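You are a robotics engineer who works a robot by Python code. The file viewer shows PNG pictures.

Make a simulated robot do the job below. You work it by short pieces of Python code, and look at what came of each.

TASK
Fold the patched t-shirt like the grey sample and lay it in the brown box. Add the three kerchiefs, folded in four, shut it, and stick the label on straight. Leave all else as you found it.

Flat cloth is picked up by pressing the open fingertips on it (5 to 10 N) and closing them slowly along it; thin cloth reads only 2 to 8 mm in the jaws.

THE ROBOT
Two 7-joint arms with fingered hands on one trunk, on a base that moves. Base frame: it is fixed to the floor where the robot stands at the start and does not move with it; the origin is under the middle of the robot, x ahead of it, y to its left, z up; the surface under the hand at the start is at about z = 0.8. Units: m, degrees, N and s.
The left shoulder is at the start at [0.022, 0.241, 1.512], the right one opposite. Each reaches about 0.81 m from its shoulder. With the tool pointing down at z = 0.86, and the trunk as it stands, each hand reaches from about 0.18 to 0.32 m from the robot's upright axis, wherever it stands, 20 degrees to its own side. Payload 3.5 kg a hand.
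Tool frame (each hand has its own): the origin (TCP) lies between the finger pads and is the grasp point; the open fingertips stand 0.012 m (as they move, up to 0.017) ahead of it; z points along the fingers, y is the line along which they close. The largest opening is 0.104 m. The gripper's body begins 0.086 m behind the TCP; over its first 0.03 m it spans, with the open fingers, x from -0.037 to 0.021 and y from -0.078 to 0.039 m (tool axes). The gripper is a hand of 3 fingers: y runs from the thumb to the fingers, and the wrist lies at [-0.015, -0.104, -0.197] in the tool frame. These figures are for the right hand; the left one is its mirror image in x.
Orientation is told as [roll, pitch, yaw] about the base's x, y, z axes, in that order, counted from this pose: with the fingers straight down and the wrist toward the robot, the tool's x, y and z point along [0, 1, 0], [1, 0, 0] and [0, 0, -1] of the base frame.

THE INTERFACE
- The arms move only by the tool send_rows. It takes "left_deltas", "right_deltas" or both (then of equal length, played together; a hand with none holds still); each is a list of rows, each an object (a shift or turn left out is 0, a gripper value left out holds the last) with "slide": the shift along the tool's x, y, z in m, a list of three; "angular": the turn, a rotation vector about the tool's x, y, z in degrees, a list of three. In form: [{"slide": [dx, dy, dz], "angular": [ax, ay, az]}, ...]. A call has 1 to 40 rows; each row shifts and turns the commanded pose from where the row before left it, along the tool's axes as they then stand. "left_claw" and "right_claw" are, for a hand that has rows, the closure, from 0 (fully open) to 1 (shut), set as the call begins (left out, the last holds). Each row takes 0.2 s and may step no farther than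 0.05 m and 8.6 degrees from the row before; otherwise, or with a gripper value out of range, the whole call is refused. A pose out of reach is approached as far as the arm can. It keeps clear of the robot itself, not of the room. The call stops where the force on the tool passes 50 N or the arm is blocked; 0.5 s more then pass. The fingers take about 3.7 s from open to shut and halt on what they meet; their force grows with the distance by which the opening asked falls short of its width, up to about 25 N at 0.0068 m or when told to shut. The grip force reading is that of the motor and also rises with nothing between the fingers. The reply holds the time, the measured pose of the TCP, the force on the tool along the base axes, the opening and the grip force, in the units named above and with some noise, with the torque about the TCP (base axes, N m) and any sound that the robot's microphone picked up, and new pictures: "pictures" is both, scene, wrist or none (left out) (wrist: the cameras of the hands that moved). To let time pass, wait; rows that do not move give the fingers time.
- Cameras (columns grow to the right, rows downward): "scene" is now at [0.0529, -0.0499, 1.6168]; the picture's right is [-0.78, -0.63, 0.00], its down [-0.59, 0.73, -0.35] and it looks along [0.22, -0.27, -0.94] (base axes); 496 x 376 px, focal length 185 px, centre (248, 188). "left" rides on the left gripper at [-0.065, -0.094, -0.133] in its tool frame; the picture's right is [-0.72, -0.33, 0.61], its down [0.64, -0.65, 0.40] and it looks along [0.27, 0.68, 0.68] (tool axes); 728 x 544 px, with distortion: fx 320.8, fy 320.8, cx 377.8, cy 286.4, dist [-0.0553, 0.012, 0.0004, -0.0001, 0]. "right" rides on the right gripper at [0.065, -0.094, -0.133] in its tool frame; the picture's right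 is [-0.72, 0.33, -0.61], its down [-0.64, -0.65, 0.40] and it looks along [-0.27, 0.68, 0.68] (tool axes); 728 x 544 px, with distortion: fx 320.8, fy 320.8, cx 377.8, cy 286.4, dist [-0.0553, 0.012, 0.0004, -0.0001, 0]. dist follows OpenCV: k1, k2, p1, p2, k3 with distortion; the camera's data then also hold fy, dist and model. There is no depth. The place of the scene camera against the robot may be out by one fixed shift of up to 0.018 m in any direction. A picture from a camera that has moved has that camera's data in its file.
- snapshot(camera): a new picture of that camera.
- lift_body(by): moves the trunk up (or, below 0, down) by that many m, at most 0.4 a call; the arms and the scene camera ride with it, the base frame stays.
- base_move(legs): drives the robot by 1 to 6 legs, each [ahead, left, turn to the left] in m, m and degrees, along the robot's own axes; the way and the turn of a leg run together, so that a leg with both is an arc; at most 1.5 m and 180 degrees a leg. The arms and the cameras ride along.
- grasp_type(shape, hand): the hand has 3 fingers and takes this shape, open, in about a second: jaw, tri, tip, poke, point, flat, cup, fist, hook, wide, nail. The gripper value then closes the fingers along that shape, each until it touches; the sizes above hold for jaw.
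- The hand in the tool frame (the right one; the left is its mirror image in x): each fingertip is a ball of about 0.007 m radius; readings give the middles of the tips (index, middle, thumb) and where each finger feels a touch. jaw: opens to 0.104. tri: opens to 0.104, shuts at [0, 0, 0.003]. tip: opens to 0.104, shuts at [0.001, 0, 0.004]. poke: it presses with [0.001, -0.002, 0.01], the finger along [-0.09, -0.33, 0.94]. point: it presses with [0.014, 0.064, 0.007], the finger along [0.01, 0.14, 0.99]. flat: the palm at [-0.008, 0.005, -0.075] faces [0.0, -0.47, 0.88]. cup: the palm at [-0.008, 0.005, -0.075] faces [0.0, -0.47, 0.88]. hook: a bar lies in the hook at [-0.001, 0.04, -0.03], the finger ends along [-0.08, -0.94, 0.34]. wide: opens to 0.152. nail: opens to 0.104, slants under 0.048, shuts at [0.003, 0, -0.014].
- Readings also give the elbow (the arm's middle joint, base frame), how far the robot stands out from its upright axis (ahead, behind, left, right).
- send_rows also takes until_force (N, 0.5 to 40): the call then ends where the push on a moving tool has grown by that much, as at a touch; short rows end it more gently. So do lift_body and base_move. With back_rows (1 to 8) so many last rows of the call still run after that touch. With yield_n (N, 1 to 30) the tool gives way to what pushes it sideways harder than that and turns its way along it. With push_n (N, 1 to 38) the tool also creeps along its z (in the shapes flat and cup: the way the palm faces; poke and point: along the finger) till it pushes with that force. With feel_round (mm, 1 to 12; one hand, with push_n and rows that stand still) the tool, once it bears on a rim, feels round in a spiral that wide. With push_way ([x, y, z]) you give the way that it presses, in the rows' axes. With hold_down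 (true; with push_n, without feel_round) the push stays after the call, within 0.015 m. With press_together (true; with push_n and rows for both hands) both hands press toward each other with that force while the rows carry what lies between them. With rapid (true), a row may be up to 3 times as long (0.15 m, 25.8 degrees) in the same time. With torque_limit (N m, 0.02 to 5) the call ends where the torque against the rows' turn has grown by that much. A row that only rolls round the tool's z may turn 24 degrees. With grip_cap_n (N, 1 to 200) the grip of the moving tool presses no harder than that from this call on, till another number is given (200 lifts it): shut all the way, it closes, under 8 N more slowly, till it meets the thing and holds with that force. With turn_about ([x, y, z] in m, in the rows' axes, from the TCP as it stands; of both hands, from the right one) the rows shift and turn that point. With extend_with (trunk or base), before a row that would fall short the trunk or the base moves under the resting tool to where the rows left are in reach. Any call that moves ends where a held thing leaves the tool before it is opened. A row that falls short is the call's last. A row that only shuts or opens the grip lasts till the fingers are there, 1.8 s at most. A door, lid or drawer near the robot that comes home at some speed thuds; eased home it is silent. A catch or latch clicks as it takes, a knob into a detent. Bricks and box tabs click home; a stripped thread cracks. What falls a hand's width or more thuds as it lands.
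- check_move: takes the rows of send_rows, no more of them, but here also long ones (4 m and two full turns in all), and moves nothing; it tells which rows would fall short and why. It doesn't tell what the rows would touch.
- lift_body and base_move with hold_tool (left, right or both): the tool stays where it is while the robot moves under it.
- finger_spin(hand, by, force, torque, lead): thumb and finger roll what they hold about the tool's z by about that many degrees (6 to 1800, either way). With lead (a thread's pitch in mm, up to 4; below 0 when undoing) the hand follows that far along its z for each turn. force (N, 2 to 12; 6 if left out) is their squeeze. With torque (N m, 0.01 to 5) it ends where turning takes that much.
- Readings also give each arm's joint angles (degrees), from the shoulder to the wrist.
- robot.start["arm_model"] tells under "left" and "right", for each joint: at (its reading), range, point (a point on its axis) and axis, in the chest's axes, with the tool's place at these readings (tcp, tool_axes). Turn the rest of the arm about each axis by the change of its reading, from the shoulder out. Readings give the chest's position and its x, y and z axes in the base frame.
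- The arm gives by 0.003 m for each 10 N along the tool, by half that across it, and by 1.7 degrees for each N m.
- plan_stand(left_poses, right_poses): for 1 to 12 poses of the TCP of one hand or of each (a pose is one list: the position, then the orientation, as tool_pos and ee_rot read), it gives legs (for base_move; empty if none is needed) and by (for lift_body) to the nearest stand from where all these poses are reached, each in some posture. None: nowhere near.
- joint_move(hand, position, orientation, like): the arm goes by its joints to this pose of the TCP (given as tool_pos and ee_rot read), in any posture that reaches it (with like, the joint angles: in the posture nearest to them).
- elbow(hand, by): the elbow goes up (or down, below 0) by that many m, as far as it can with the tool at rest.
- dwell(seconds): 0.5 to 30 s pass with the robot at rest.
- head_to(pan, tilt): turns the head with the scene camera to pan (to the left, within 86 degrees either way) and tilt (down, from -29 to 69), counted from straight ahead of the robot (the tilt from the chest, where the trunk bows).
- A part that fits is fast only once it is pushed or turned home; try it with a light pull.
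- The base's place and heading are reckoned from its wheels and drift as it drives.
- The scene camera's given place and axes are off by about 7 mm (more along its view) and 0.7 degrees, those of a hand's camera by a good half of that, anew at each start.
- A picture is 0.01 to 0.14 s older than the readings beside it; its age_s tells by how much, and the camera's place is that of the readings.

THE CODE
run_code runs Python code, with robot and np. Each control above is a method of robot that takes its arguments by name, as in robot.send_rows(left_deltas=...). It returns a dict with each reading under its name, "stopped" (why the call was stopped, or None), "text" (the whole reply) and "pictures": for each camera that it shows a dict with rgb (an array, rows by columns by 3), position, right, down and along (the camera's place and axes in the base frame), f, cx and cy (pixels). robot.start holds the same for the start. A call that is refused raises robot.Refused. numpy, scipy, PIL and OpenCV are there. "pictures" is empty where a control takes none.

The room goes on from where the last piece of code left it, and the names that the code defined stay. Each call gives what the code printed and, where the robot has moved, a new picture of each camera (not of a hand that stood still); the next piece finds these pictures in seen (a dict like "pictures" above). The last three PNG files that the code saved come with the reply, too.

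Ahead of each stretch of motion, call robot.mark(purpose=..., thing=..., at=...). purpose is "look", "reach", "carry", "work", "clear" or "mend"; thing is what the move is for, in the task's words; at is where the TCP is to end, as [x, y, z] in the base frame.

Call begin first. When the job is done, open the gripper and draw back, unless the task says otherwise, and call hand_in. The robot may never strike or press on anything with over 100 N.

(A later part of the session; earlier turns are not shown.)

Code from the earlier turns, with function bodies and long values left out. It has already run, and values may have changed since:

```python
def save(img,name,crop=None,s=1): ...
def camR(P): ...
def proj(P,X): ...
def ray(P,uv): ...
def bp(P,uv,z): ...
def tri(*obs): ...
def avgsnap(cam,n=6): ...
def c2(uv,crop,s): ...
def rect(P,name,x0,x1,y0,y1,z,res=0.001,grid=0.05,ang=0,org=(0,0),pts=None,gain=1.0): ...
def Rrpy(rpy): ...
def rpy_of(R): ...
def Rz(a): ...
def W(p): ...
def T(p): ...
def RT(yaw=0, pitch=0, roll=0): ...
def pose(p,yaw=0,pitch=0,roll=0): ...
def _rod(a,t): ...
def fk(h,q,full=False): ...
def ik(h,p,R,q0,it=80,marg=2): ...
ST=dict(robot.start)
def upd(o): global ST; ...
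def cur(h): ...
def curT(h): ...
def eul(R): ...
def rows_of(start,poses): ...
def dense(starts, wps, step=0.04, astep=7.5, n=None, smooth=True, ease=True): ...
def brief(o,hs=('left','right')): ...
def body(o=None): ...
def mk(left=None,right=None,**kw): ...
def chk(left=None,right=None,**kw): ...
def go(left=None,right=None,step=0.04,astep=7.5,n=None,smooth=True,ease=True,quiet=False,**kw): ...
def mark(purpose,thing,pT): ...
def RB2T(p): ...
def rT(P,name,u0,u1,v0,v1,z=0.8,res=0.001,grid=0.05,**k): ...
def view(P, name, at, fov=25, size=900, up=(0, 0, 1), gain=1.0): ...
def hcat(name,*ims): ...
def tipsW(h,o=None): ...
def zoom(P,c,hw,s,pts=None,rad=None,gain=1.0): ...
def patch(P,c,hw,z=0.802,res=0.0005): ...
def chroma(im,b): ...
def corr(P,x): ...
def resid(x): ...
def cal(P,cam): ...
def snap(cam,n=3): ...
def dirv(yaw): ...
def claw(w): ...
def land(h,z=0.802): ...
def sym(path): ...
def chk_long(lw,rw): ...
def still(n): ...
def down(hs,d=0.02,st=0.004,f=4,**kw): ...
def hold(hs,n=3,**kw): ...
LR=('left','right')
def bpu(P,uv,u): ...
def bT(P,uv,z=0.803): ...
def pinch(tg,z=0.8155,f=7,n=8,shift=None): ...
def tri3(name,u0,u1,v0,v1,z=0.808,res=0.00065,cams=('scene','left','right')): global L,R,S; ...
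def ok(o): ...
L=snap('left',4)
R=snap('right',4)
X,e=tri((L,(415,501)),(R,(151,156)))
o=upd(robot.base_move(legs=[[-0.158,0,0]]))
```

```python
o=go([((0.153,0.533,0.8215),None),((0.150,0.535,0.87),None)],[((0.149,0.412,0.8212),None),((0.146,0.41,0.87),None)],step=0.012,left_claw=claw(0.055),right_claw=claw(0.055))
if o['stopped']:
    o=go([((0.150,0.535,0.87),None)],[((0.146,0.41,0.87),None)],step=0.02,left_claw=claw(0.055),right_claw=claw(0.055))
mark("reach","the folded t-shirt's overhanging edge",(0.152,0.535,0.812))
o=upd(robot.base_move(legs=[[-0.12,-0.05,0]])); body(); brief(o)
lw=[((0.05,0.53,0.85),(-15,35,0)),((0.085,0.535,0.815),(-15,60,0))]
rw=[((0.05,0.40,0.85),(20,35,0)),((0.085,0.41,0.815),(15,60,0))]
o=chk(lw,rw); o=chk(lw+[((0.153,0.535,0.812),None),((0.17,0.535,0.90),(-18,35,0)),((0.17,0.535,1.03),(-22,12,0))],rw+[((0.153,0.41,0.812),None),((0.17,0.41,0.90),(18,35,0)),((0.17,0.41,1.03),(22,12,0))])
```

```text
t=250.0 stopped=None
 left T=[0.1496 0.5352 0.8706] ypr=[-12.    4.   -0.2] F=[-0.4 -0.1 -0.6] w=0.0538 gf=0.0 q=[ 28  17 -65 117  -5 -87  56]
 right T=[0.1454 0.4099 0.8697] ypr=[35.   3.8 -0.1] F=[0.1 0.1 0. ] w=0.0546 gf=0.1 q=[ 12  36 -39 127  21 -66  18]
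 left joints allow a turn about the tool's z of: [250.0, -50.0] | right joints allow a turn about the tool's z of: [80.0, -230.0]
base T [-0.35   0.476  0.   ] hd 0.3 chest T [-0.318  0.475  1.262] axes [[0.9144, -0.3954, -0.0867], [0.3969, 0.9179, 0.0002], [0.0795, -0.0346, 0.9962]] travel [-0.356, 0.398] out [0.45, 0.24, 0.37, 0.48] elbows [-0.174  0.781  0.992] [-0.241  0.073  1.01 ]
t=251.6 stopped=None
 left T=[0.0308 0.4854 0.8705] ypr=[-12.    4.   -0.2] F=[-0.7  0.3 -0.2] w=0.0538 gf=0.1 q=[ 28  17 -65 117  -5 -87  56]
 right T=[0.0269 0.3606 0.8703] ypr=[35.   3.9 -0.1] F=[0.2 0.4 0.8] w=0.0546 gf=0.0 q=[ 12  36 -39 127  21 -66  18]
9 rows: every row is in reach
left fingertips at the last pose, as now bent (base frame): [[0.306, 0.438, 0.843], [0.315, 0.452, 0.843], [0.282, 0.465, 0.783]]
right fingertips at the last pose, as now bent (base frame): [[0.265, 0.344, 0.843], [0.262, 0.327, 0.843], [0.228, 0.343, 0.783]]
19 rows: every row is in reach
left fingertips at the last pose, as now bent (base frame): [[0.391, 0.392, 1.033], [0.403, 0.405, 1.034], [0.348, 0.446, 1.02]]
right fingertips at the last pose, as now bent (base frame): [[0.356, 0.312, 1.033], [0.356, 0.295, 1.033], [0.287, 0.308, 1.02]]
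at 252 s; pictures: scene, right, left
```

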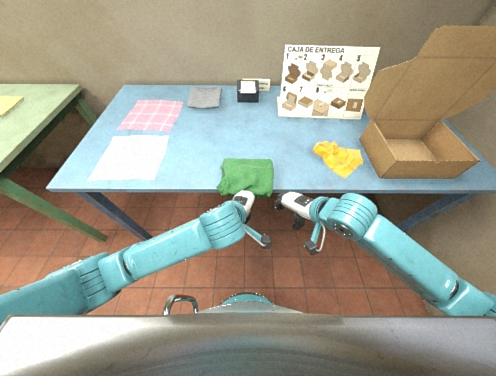

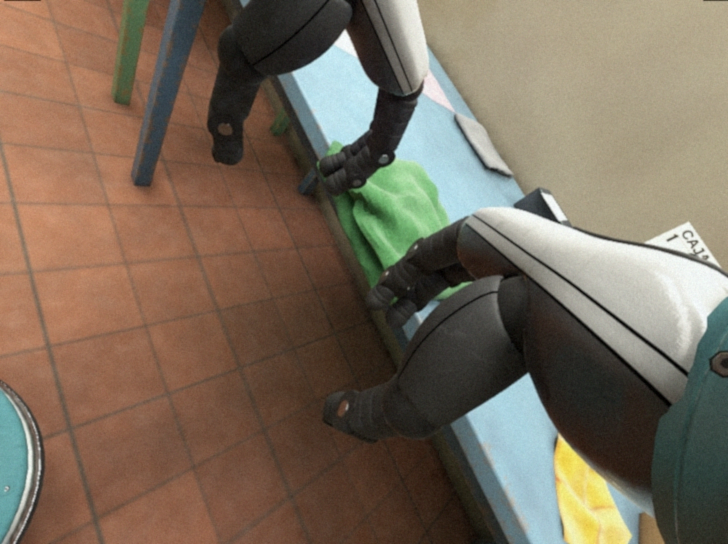

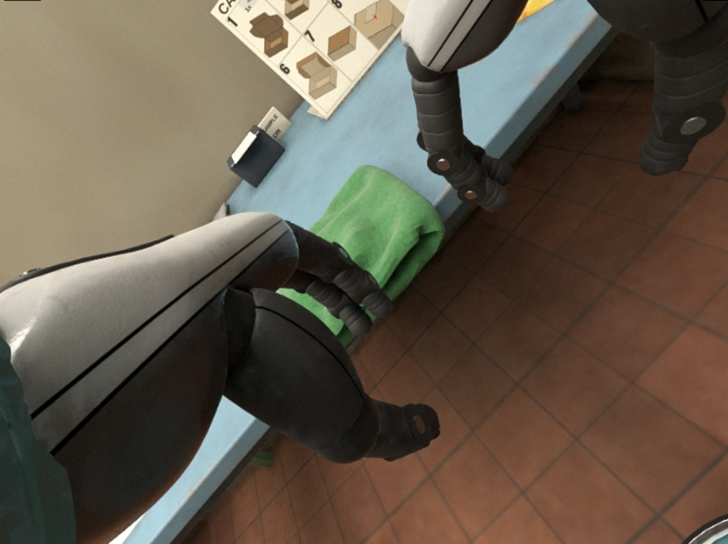

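```python
o=go(lw,rw,left_claw=claw(0.065),right_claw=claw(0.065))
S=snap('scene',4);L=snap('left',3);R=snap('right',3)
rT(S,'a.png',0.05,0.40,0.33,0.66,z=0.802,res=0.0006)
VL=view(L,None,(0.15,0.47,0.81),65,700,gain=1.5);VR=view(R,None,(0.15,0.47,0.81),65,700,gain=1.3); hcat('b.png',VL,VR)
```

```text
t=254.6 stopped=None
 left T=[0.0843 0.5346 0.8152] ypr=[-15.2  60.1   0.3] F=[ 1.9 -0.7 -3.5] w=0.0627 gf=0.0 q=[ 16  24 -74  80 -99 -59 129]
 right T=[0.0846 0.4105 0.8146] ypr=[15.3 60.2 -0.1] F=[-0.5  0.1 -0.6] w=0.0641 gf=0.0 q=[   6   20  -57   80 -114  -49  134]
 left joints allow a turn about the tool's z of: [70.0, -100.0] | right joints allow a turn about the tool's z of: [60.0, -280.0]
at 255 s; pictures: scene, right, left, a.png, b.png
```

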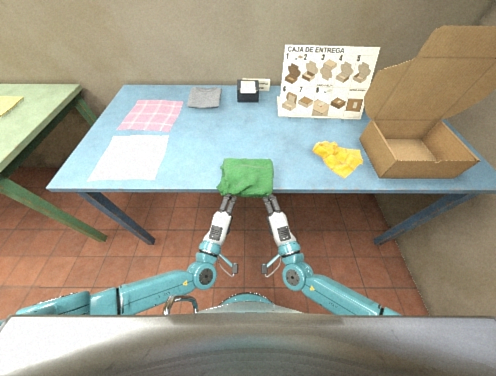

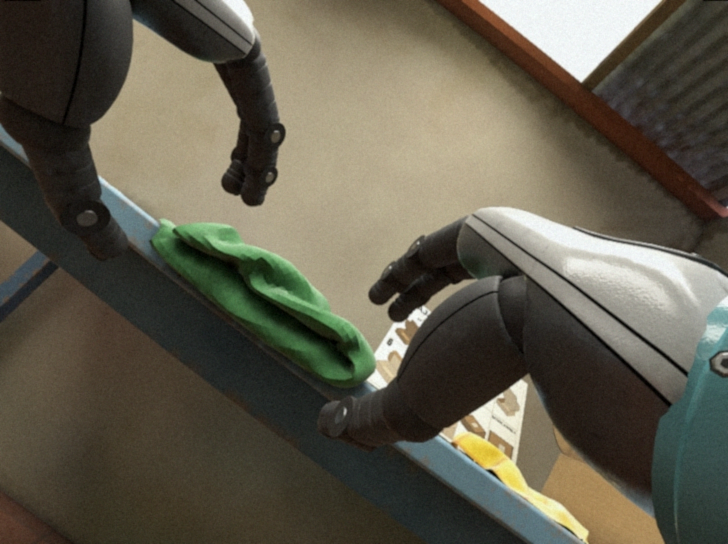

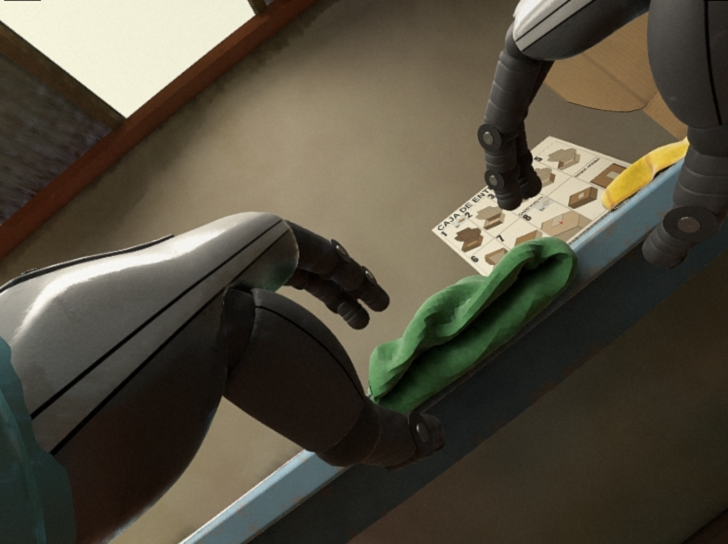

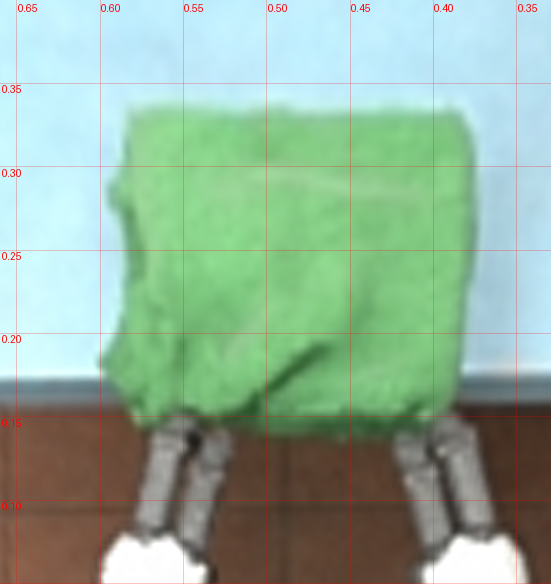

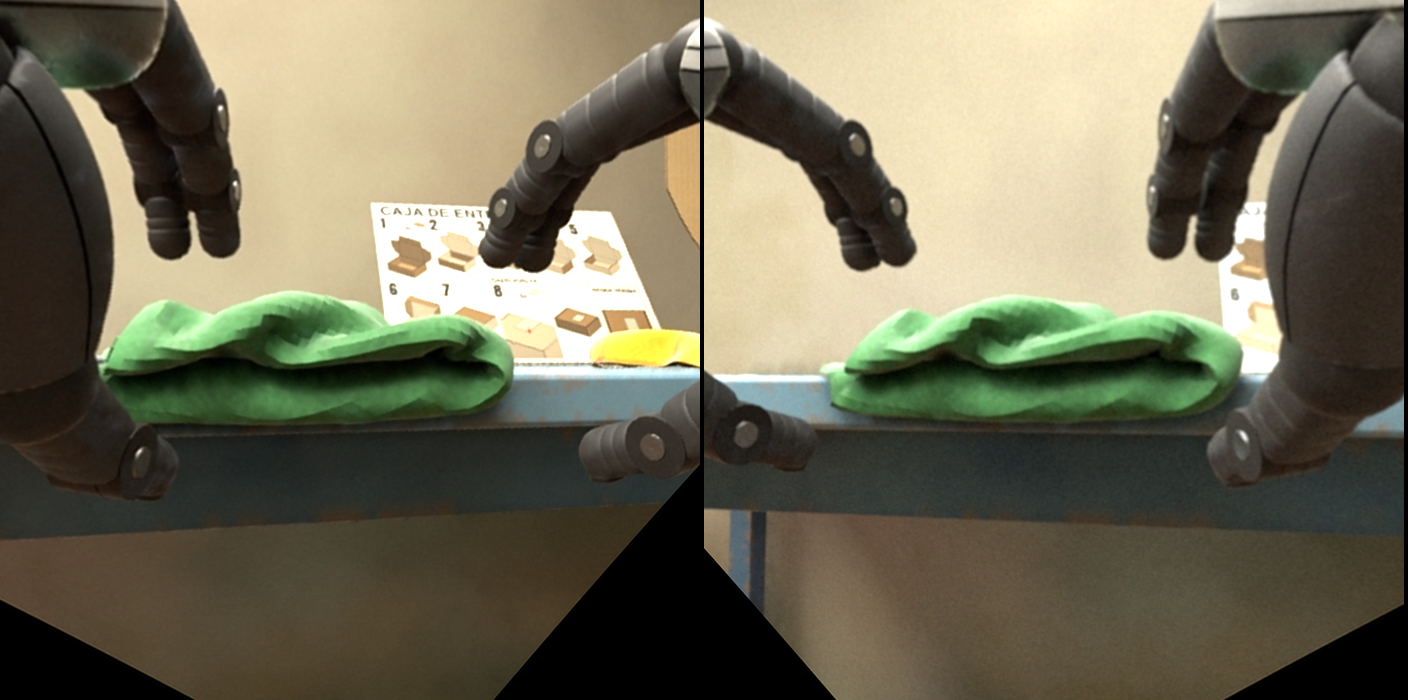

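```python
for nm,a,b in (('upper left corner',(104,377),(143,373)),('upper edge mid',(310,367),(318,367)),('kink',(272,316),(272,319)),('inner right',(465,350),(466,352)),('lower edge',(398,405),(385,408)),('right end',(512,378),(538,360))):
    X,e=tri((VL,a),(VR,b)); print(nm,T(X),e)
print(bpu(VL,[(600,368),(600,424)],0.17), bpu(VR,[(60,376),(60,431)],0.17))
print(T(tipsW('left')),T(tipsW('right')))
```

```text
upper left corner [0.1539 0.5712 0.7993] [array([ 0.2, -1.7]), array([-0.2,  1.4])]
upper edge mid [0.1588 0.4865 0.8026] [array([ 0. , -0.1]), array([-0. ,  0.1])]
kink [0.1432 0.5039 0.8237] [array([-0.,  0.]), array([ 0., -0.])]
inner right [0.1438 0.4198 0.8092] [array([-0.1,  1.9]), array([ 0.1, -2. ])]
lower edge [0.1341 0.4529 0.7862] [array([-0.1,  2.2]), array([ 0.2, -2.2])]
right end [0.1585 0.3893 0.8013] [array([ 1.7, -8.6]), array([-1.8,  9.4])]
[[0.17   0.3358 0.8018]
 [0.17   0.3362 0.7731]] [[0.17   0.6271 0.7987]
 [0.17   0.6263 0.7701]]
[[0.1059 0.5227 0.8483]
 [0.1081 0.5396 0.8472]
 [0.0681 0.5392 0.7789]] [[0.1051 0.4226 0.8472]
 [0.1095 0.4051 0.8465]
 [0.0676 0.4055 0.7783]]
at 255 s; pictures: none, as the robot has not moved
```

```python
o=go([((0.115,0.546,0.808),(-15,60,0)),((0.157,0.547,0.806),(-15,60,0))],[((0.115,0.414,0.808),(15,60,0)),((0.157,0.415,0.806),(15,60,0))],step=0.014,left_claw=claw(0.068),right_claw=claw(0.068))
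L=snap('left',2);R=snap('right',2); hcat('a.png',view(L,None,(0.15,0.48,0.81),90,600,gain=1.5),view(R,None,(0.15,0.48,0.81),90,600,gain=1.3))
mark("carry","the folded t-shirt, to the brown box",(0.40,-0.12,1.03))
o=hold(LR,12,left_claw=1.0,right_claw=1.0)
L=snap('left',2);R=snap('right',2); hcat('b.png',view(L,None,(0.15,0.48,0.81),90,600,gain=1.5),view(R,None,(0.15,0.48,0.81),90,600,gain=1.3))
```

```text
t=256.3 stopped=None
 left T=[0.1574 0.5471 0.8053] ypr=[-15.1  59.9   0.2] F=[ 1.9  0.1 -2.9] w=0.0661 gf=0.0 q=[  25   19  -73   66 -100  -55  139]
 right T=[0.1574 0.4144 0.806 ] ypr=[14.6 59.7  0.1] F=[-0.5 -0.1 -0.8] w=0.0683 gf=0.0 q=[  17   15  -57   66 -113  -47  140]
 left joints allow a turn about the tool's z of: [280.0, -100.0] | right joints allow a turn about the tool's z of: [60.0, -290.0]
t=261.9 stopped=None
 left T=[0.1567 0.5472 0.8063] ypr=[-15.2  60.    0.4] F=[ 0.6 -1.1 -1.1] w=0.0000 gf=25.0 q=[  24   19  -73   66 -100  -55  139]
 right T=[0.1563 0.4154 0.8087] ypr=[14.9 60.  -0.2] F=[-1.9  1.4  4.3] w=0.0000 gf=25.0 q=[  16   15  -57   66 -113  -47  140]
 left_mean force: [1.12, -0.83, -1.88] | right_mean force: [-0.69, 1.18, 2.16] | left joints allow a turn about the tool's z of: [280.0, -100.0] | right joints allow a turn about the tool's z of: [60.0, -290.0]
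at 262 s; pictures: scene, right, left, a.png, b.png
```

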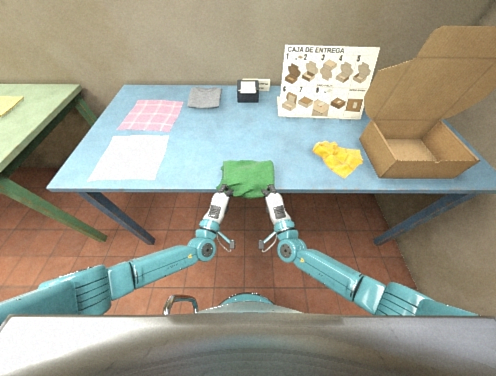

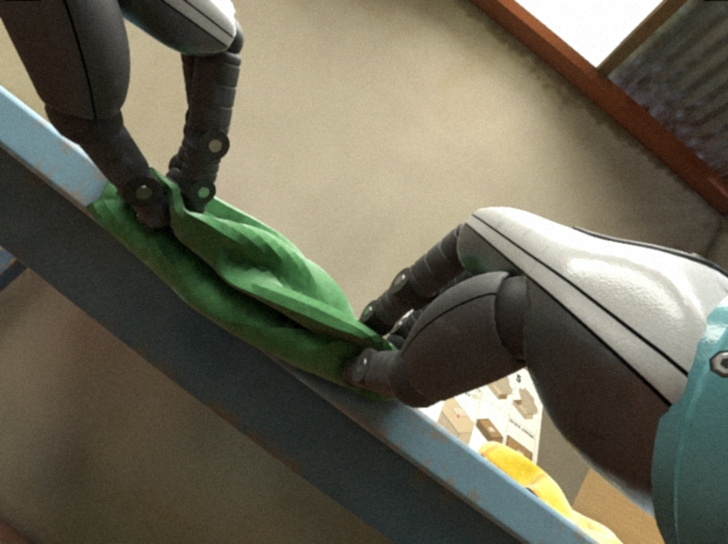

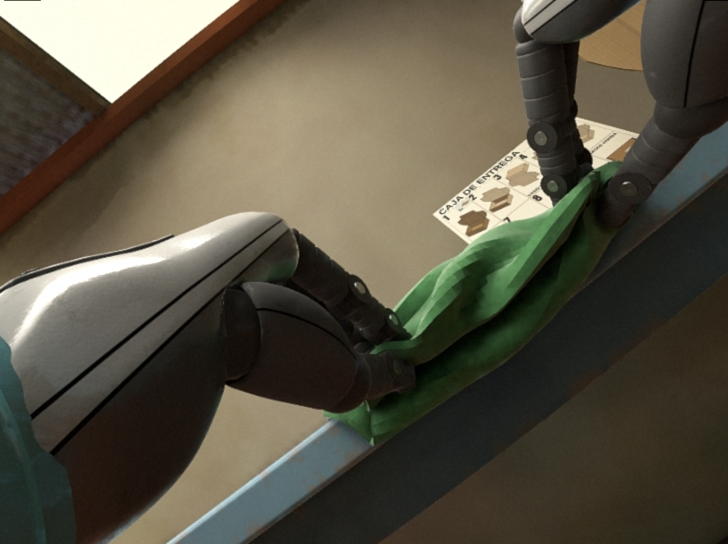

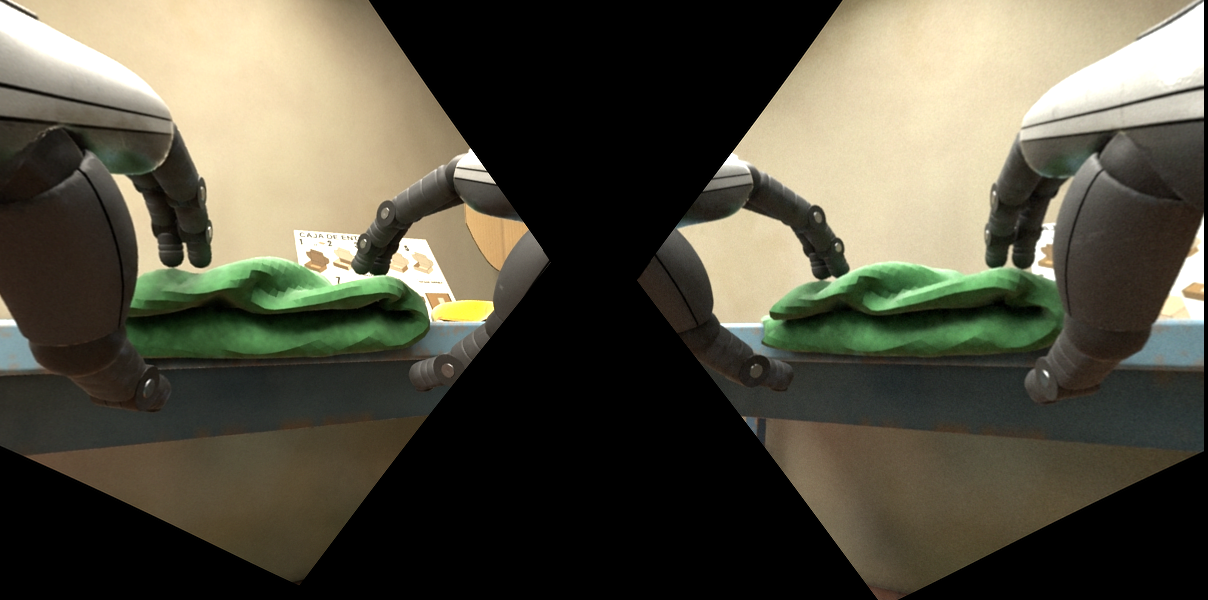

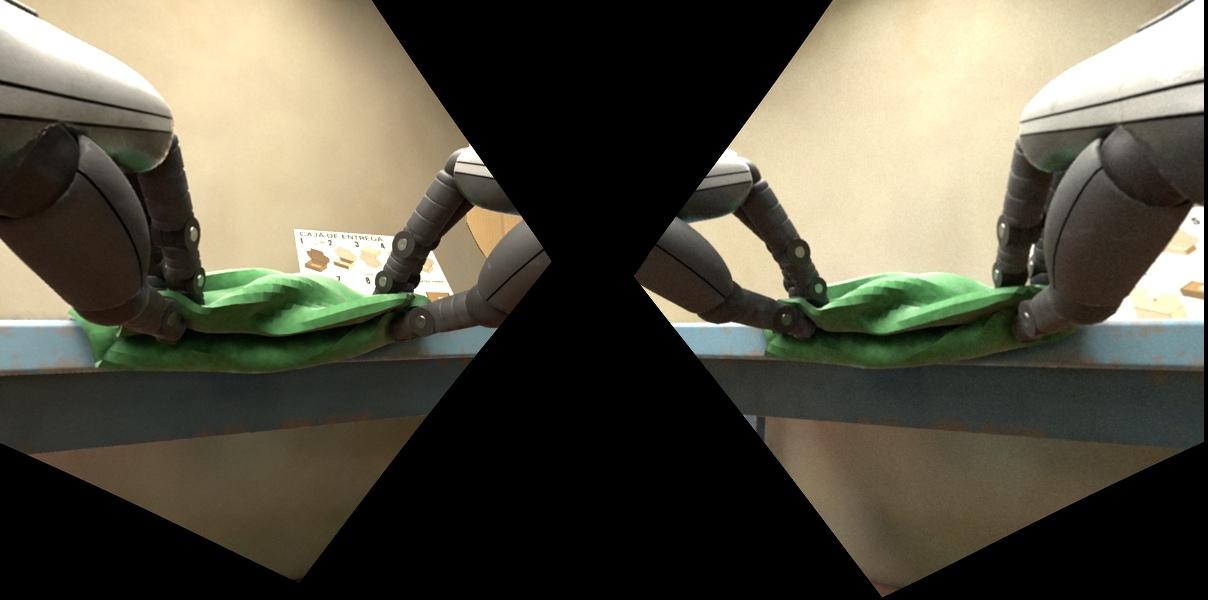

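```python
L=snap('left',5);R=snap('right',5); S=snap('scene',4)
VL=view(L,None,(0.16,0.48,0.795),62,800,gain=2.2);VR=view(R,None,(0.16,0.48,0.795),62,800,gain=1.9); hcat('b.png',VL,VR)
rT(S,'a.png',0.05,0.40,0.33,0.66,z=0.802,res=0.0006)
print(T(tipsW('left')),T(tipsW('right')), ST['text'].count('touch'))
```

```text
[[0.161  0.5399 0.8076]
 [0.1664 0.557  0.8095]
 [0.1559 0.5487 0.7969]] [[0.1615 0.4241 0.812 ]
 [0.1684 0.4023 0.8124]
 [0.1538 0.413  0.7958]] 0
at 262 s; pictures: b.png, a.png
```

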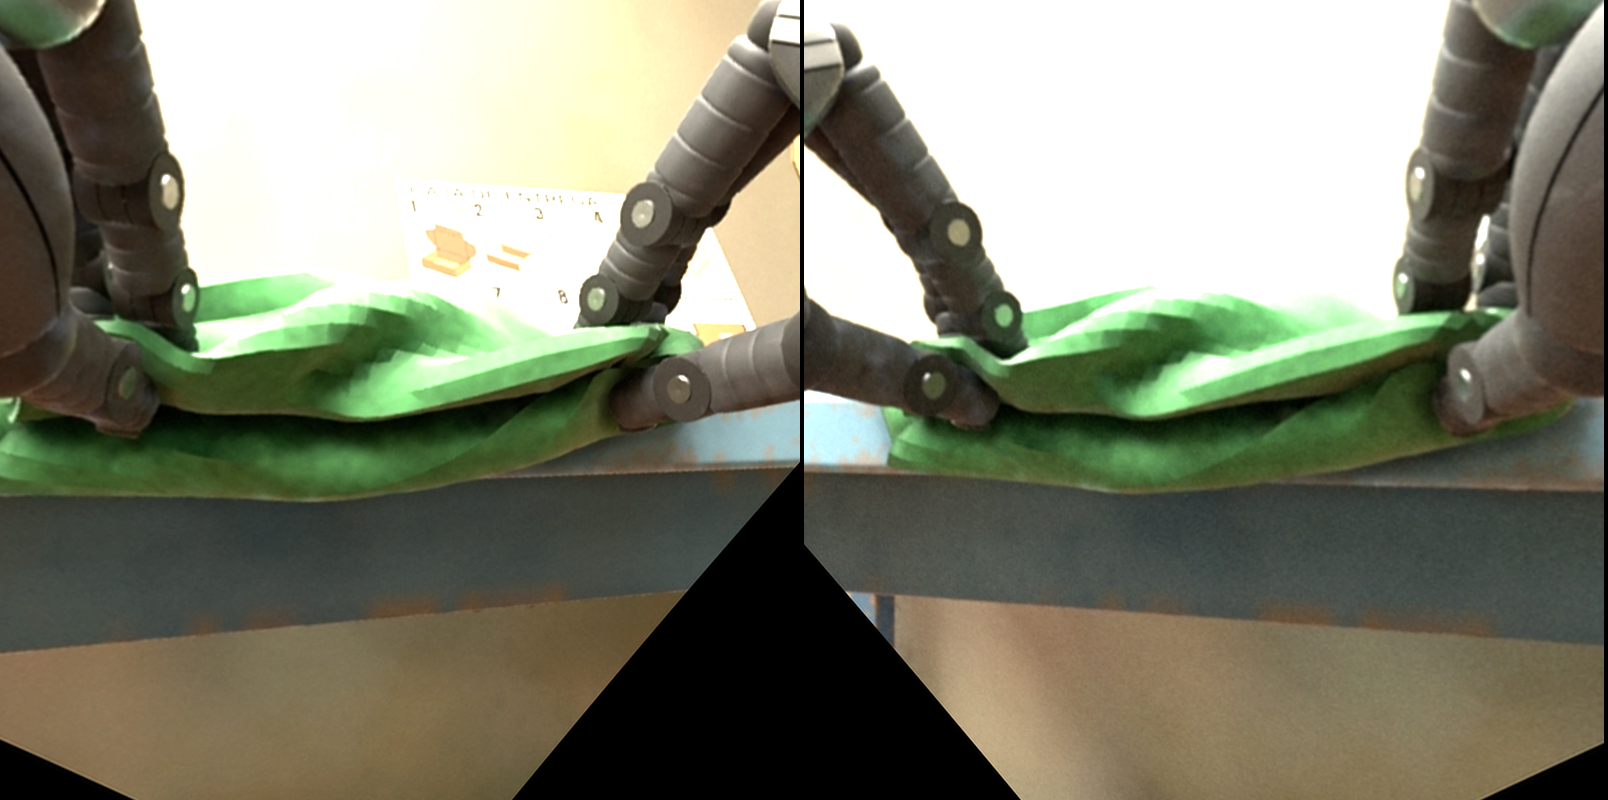

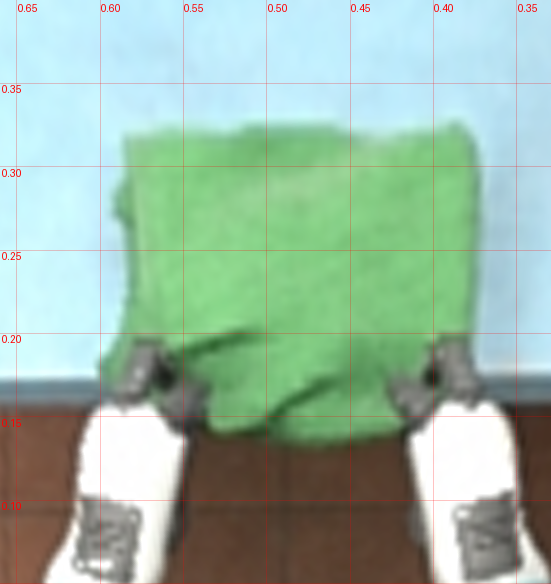

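```python
hcat('a.png',zoom(L,(385,410),70,6,gain=2.0),zoom(R,(125,215),70,6,gain=1.8))
X,e=tri((L,(372,444)),(R,(91,212))); print(T(X),e)
X,e=tri((VL,(318,500)),(VR,(335,491))); print(T(X),e)
for u in (0.145,0.155,0.165): print(bpu(VL,[(100,495),(200,497)],u),bpu(VR,[(140,469),(200,472)],u))
# table face: lower edge and top edge
for u in (0.17,0.175,0.18): print(u,bpu(VL,[(780,402),(780,465)],u)[:,2],bpu(VR,[(20,404),(20,461)],u)[:,2])
```

```text
[0.1712 0.5857 0.7743] [array([0.4, 0.7]), array([ 0.7, -0.5])]
[0.1666 0.5011 0.7683] [array([ 0. , -1.1]), array([-0.1,  1. ])]
[[0.145  0.5518 0.7743]
 [0.145  0.5309 0.7731]] [[0.145  0.5507 0.7758]
 [0.145  0.5323 0.7754]]
[[0.155  0.5535 0.773 ]
 [0.155  0.5312 0.7717]] [[0.155  0.5577 0.7749]
 [0.155  0.5381 0.7744]]
[[0.165  0.5552 0.7716]
 [0.165  0.5316 0.7702]] [[0.165  0.5646 0.7739]
 [0.165  0.5438 0.7734]]
0.17 [0.7942 0.7731] [0.7943 0.7752]
0.175 [0.7941 0.7725] [0.7944 0.7747]
0.18 [0.7941 0.7719] [0.7945 0.7743]
at 262 s; pictures: a.png
```

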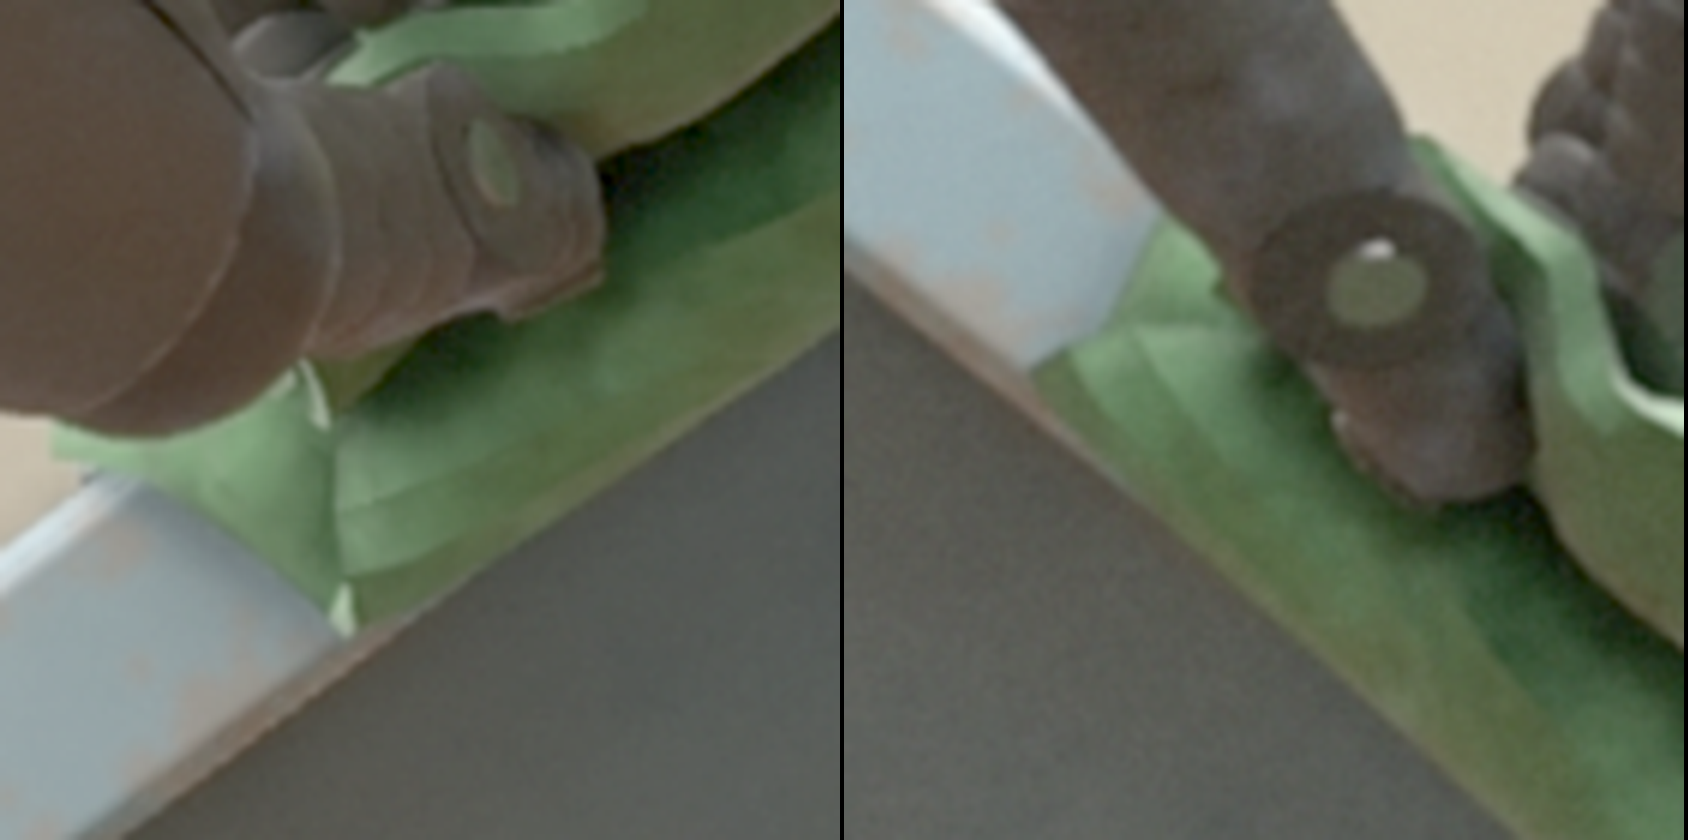

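```python
import inspect
S=snap('scene',3);L=snap('left',3);R=snap('right',3)
save(S,'s.png',None,2);save(L,'l.png',None,1.5);save(R,'r.png',None,1.5)
print(curT('left'),curT('right'))
```

```text
[0.1567 0.5472 0.8063] [0.1563 0.4154 0.8087]
at 262 s; pictures: s.png, l.png, r.png
```

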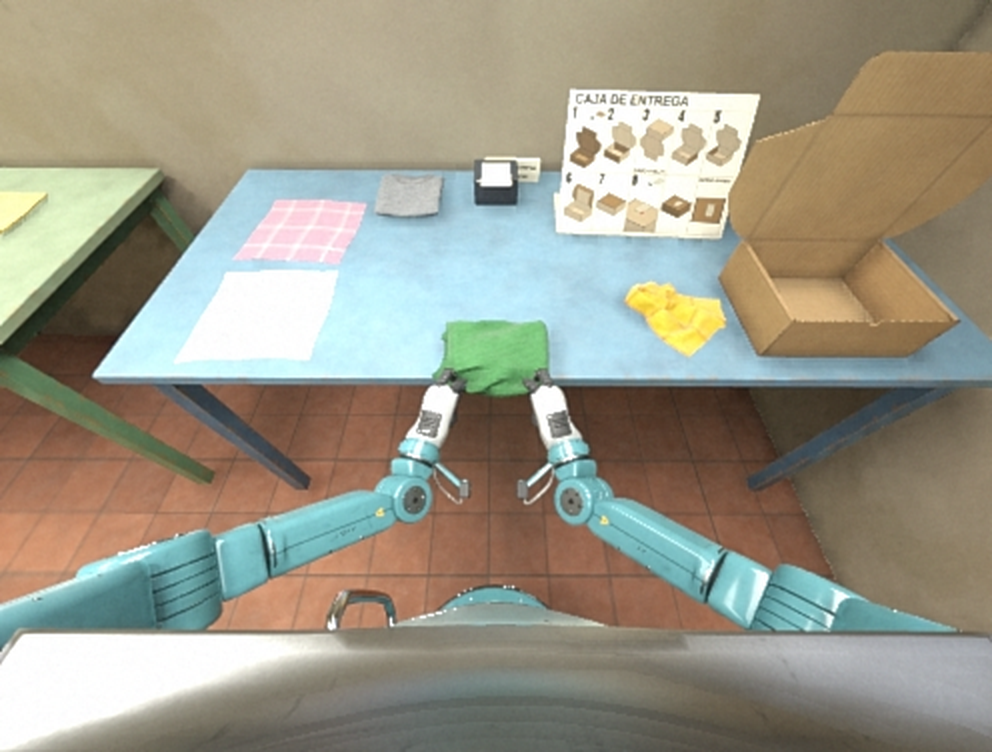

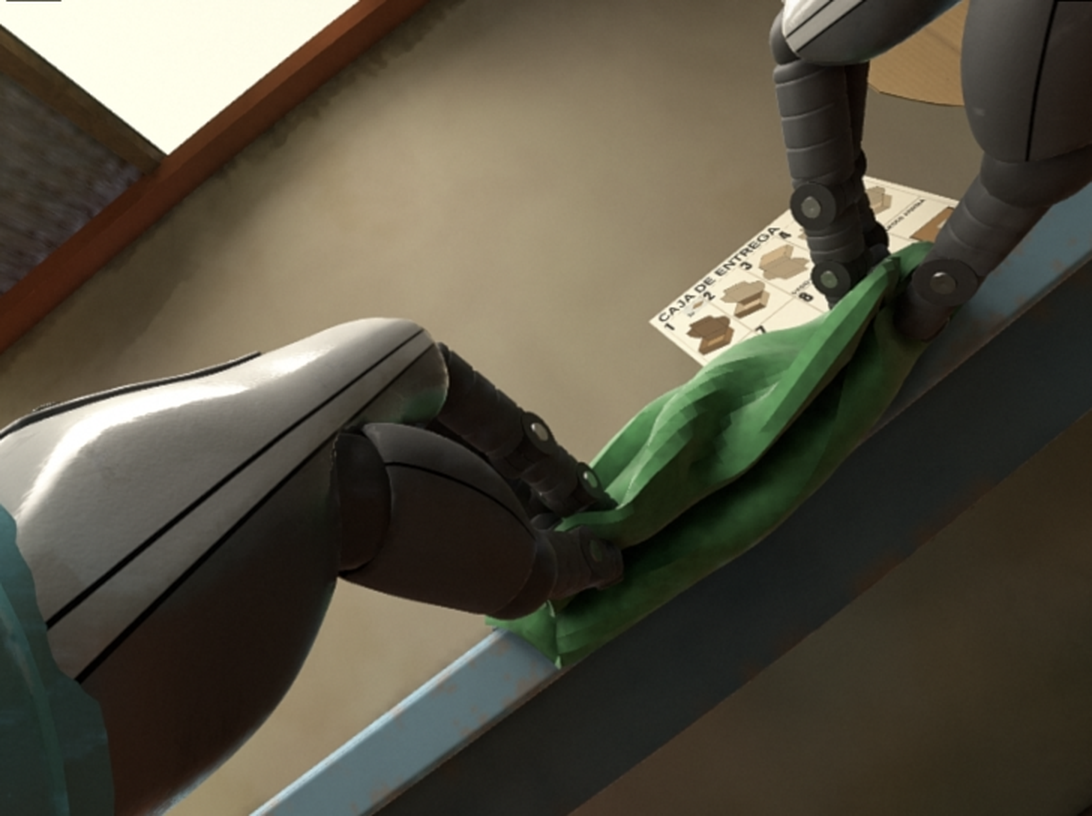

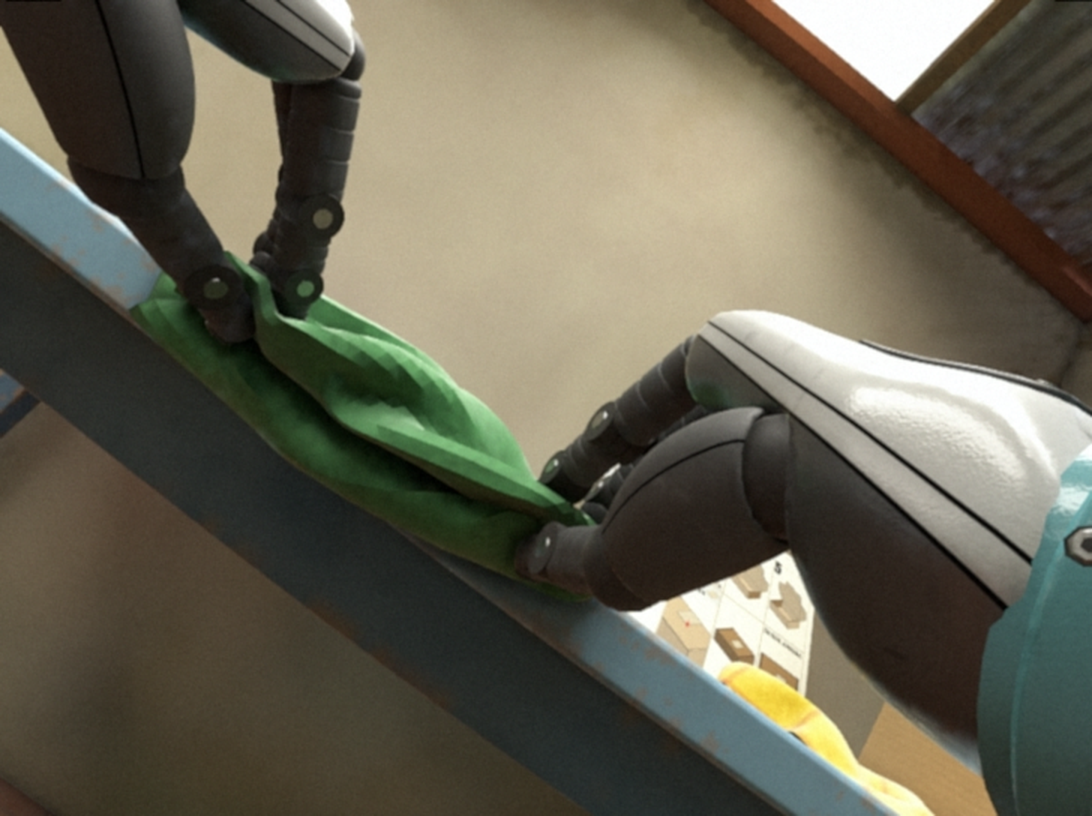

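```python
brief(ST); body()
o=chk([((0.135,0.53,0.805),(-22,70,0)),((0.138,0.485,0.812),(-35,80,0))],[((0.153,0.415,0.83),None),((0.15,0.415,0.845),(15,60,0))],step=0.01)
Vl=view(L,None,(0.165,0.49,0.79),fov=60,size=800,gain=1.6); Vr=view(R,None,(0.165,0.49,0.79),fov=60,size=800,gain=1.6); hcat('v.png',Vl,Vr)
print(T(L['position']),T(R['position']))
```

```text
t=261.9 stopped=None
 left T=[0.1567 0.5472 0.8063] ypr=[-15.2  60.    0.4] F=[ 0.6 -1.1 -1.1] w=0.0000 gf=25.0 q=[  24   19  -73   66 -100  -55  139]
 right T=[0.1563 0.4154 0.8087] ypr=[14.9 60.  -0.2] F=[-1.9  1.4  4.3] w=0.0000 gf=25.0 q=[  16   15  -57   66 -113  -47  140]
 left_mean force: [1.12, -0.83, -1.88] | right_mean force: [-0.69, 1.18, 2.16] | left joints allow a turn about the tool's z of: [280.0, -100.0] | right joints allow a turn about the tool's z of: [60.0, -290.0]
base T [-0.351  0.475  0.   ] hd 0.3 chest T [-0.318  0.475  1.262] axes [[0.9145, -0.3954, -0.0862], [0.3969, 0.9179, -0.0001], [0.0791, -0.0341, 0.9963]] travel [-0.356, 0.398] out [0.53, 0.24, 0.39, 0.37] elbows [-0.193  0.791  0.986] [-0.221  0.18   0.972]
8 rows: left hand would fall short: row 7, 8 (row 7: joint 7 at its end (1 is at the shoulder); short by 0.008 m and 2.0 degrees; the last pose is in reach with the trunk moved by -0.1 m; with extend_with the robot looks for a place from which the rows are in reach)
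left fingertips at the last pose, as now bent (base frame): [[0.319, 0.38, 0.815], [0.335, 0.39, 0.817], [0.324, 0.387, 0.802]]
right fingertips at the last pose, as now bent (base frame): [[0.313, 0.323, 0.845], [0.31, 0.302, 0.846], [0.302, 0.317, 0.829]]
[-0.0125  0.5255  0.7956] [-0.0186  0.4375  0.7919]
at 262 s; pictures: scene, v.png
```

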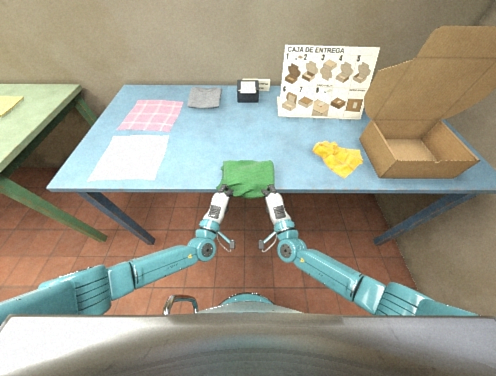

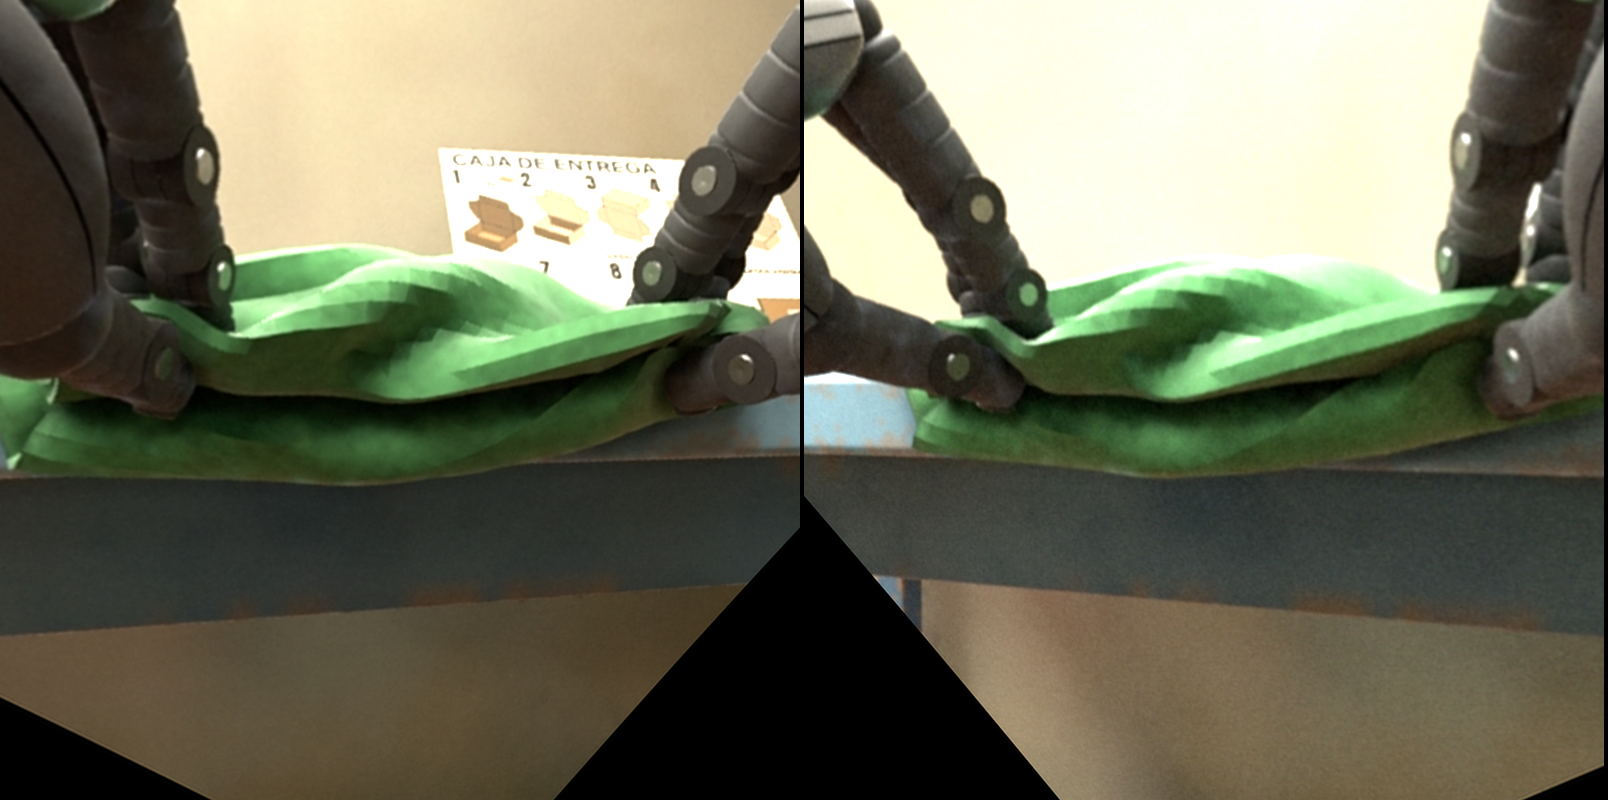

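```python
mark('mend','patched t-shirt',(0.162,0.415,0.858))
o=go([((0.164,0.545,0.85),(-15,62,0))],[((0.162,0.415,0.858),(15,62,0))],step=0.012,left_claw=1,right_claw=1)
L=snap('left',2);R=snap('right',2);S=snap('scene',2)
Vl=view(L,None,(0.165,0.49,0.81),fov=70,size=800,gain=1.6); Vr=view(R,None,(0.165,0.49,0.81),fov=70,size=800,gain=1.6); hcat('v.png',Vl,Vr)
print(T(L['position']),T(R['position']))
rT(S,'t.png',0.05,0.4,0.3,0.68,z=0.81,res=0.0006)
```

```text
t=263.3 stopped=None
 left T=[0.1644 0.5459 0.8489] ypr=[-14.3  61.7  -0.9] F=[ 1.9 -0.  -3.8] w=0.0000 gf=25.0 q=[ 24  23 -70  77 -96 -52 132]
 right T=[0.1631 0.414  0.8553] ypr=[14.2 61.8  0.7] F=[-0.2  0.5 -1.6] w=0.0000 gf=24.9 q=[  14   18  -52   79 -110  -42  132]
 left joints allow a turn about the tool's z of: [290.0, -100.0] | right joints allow a turn about the tool's z of: [60.0, -290.0]
[-0.0044  0.5247  0.8341] [-0.0113  0.4357  0.8337]
at 264 s; pictures: scene, right, left, v.png, t.png
```

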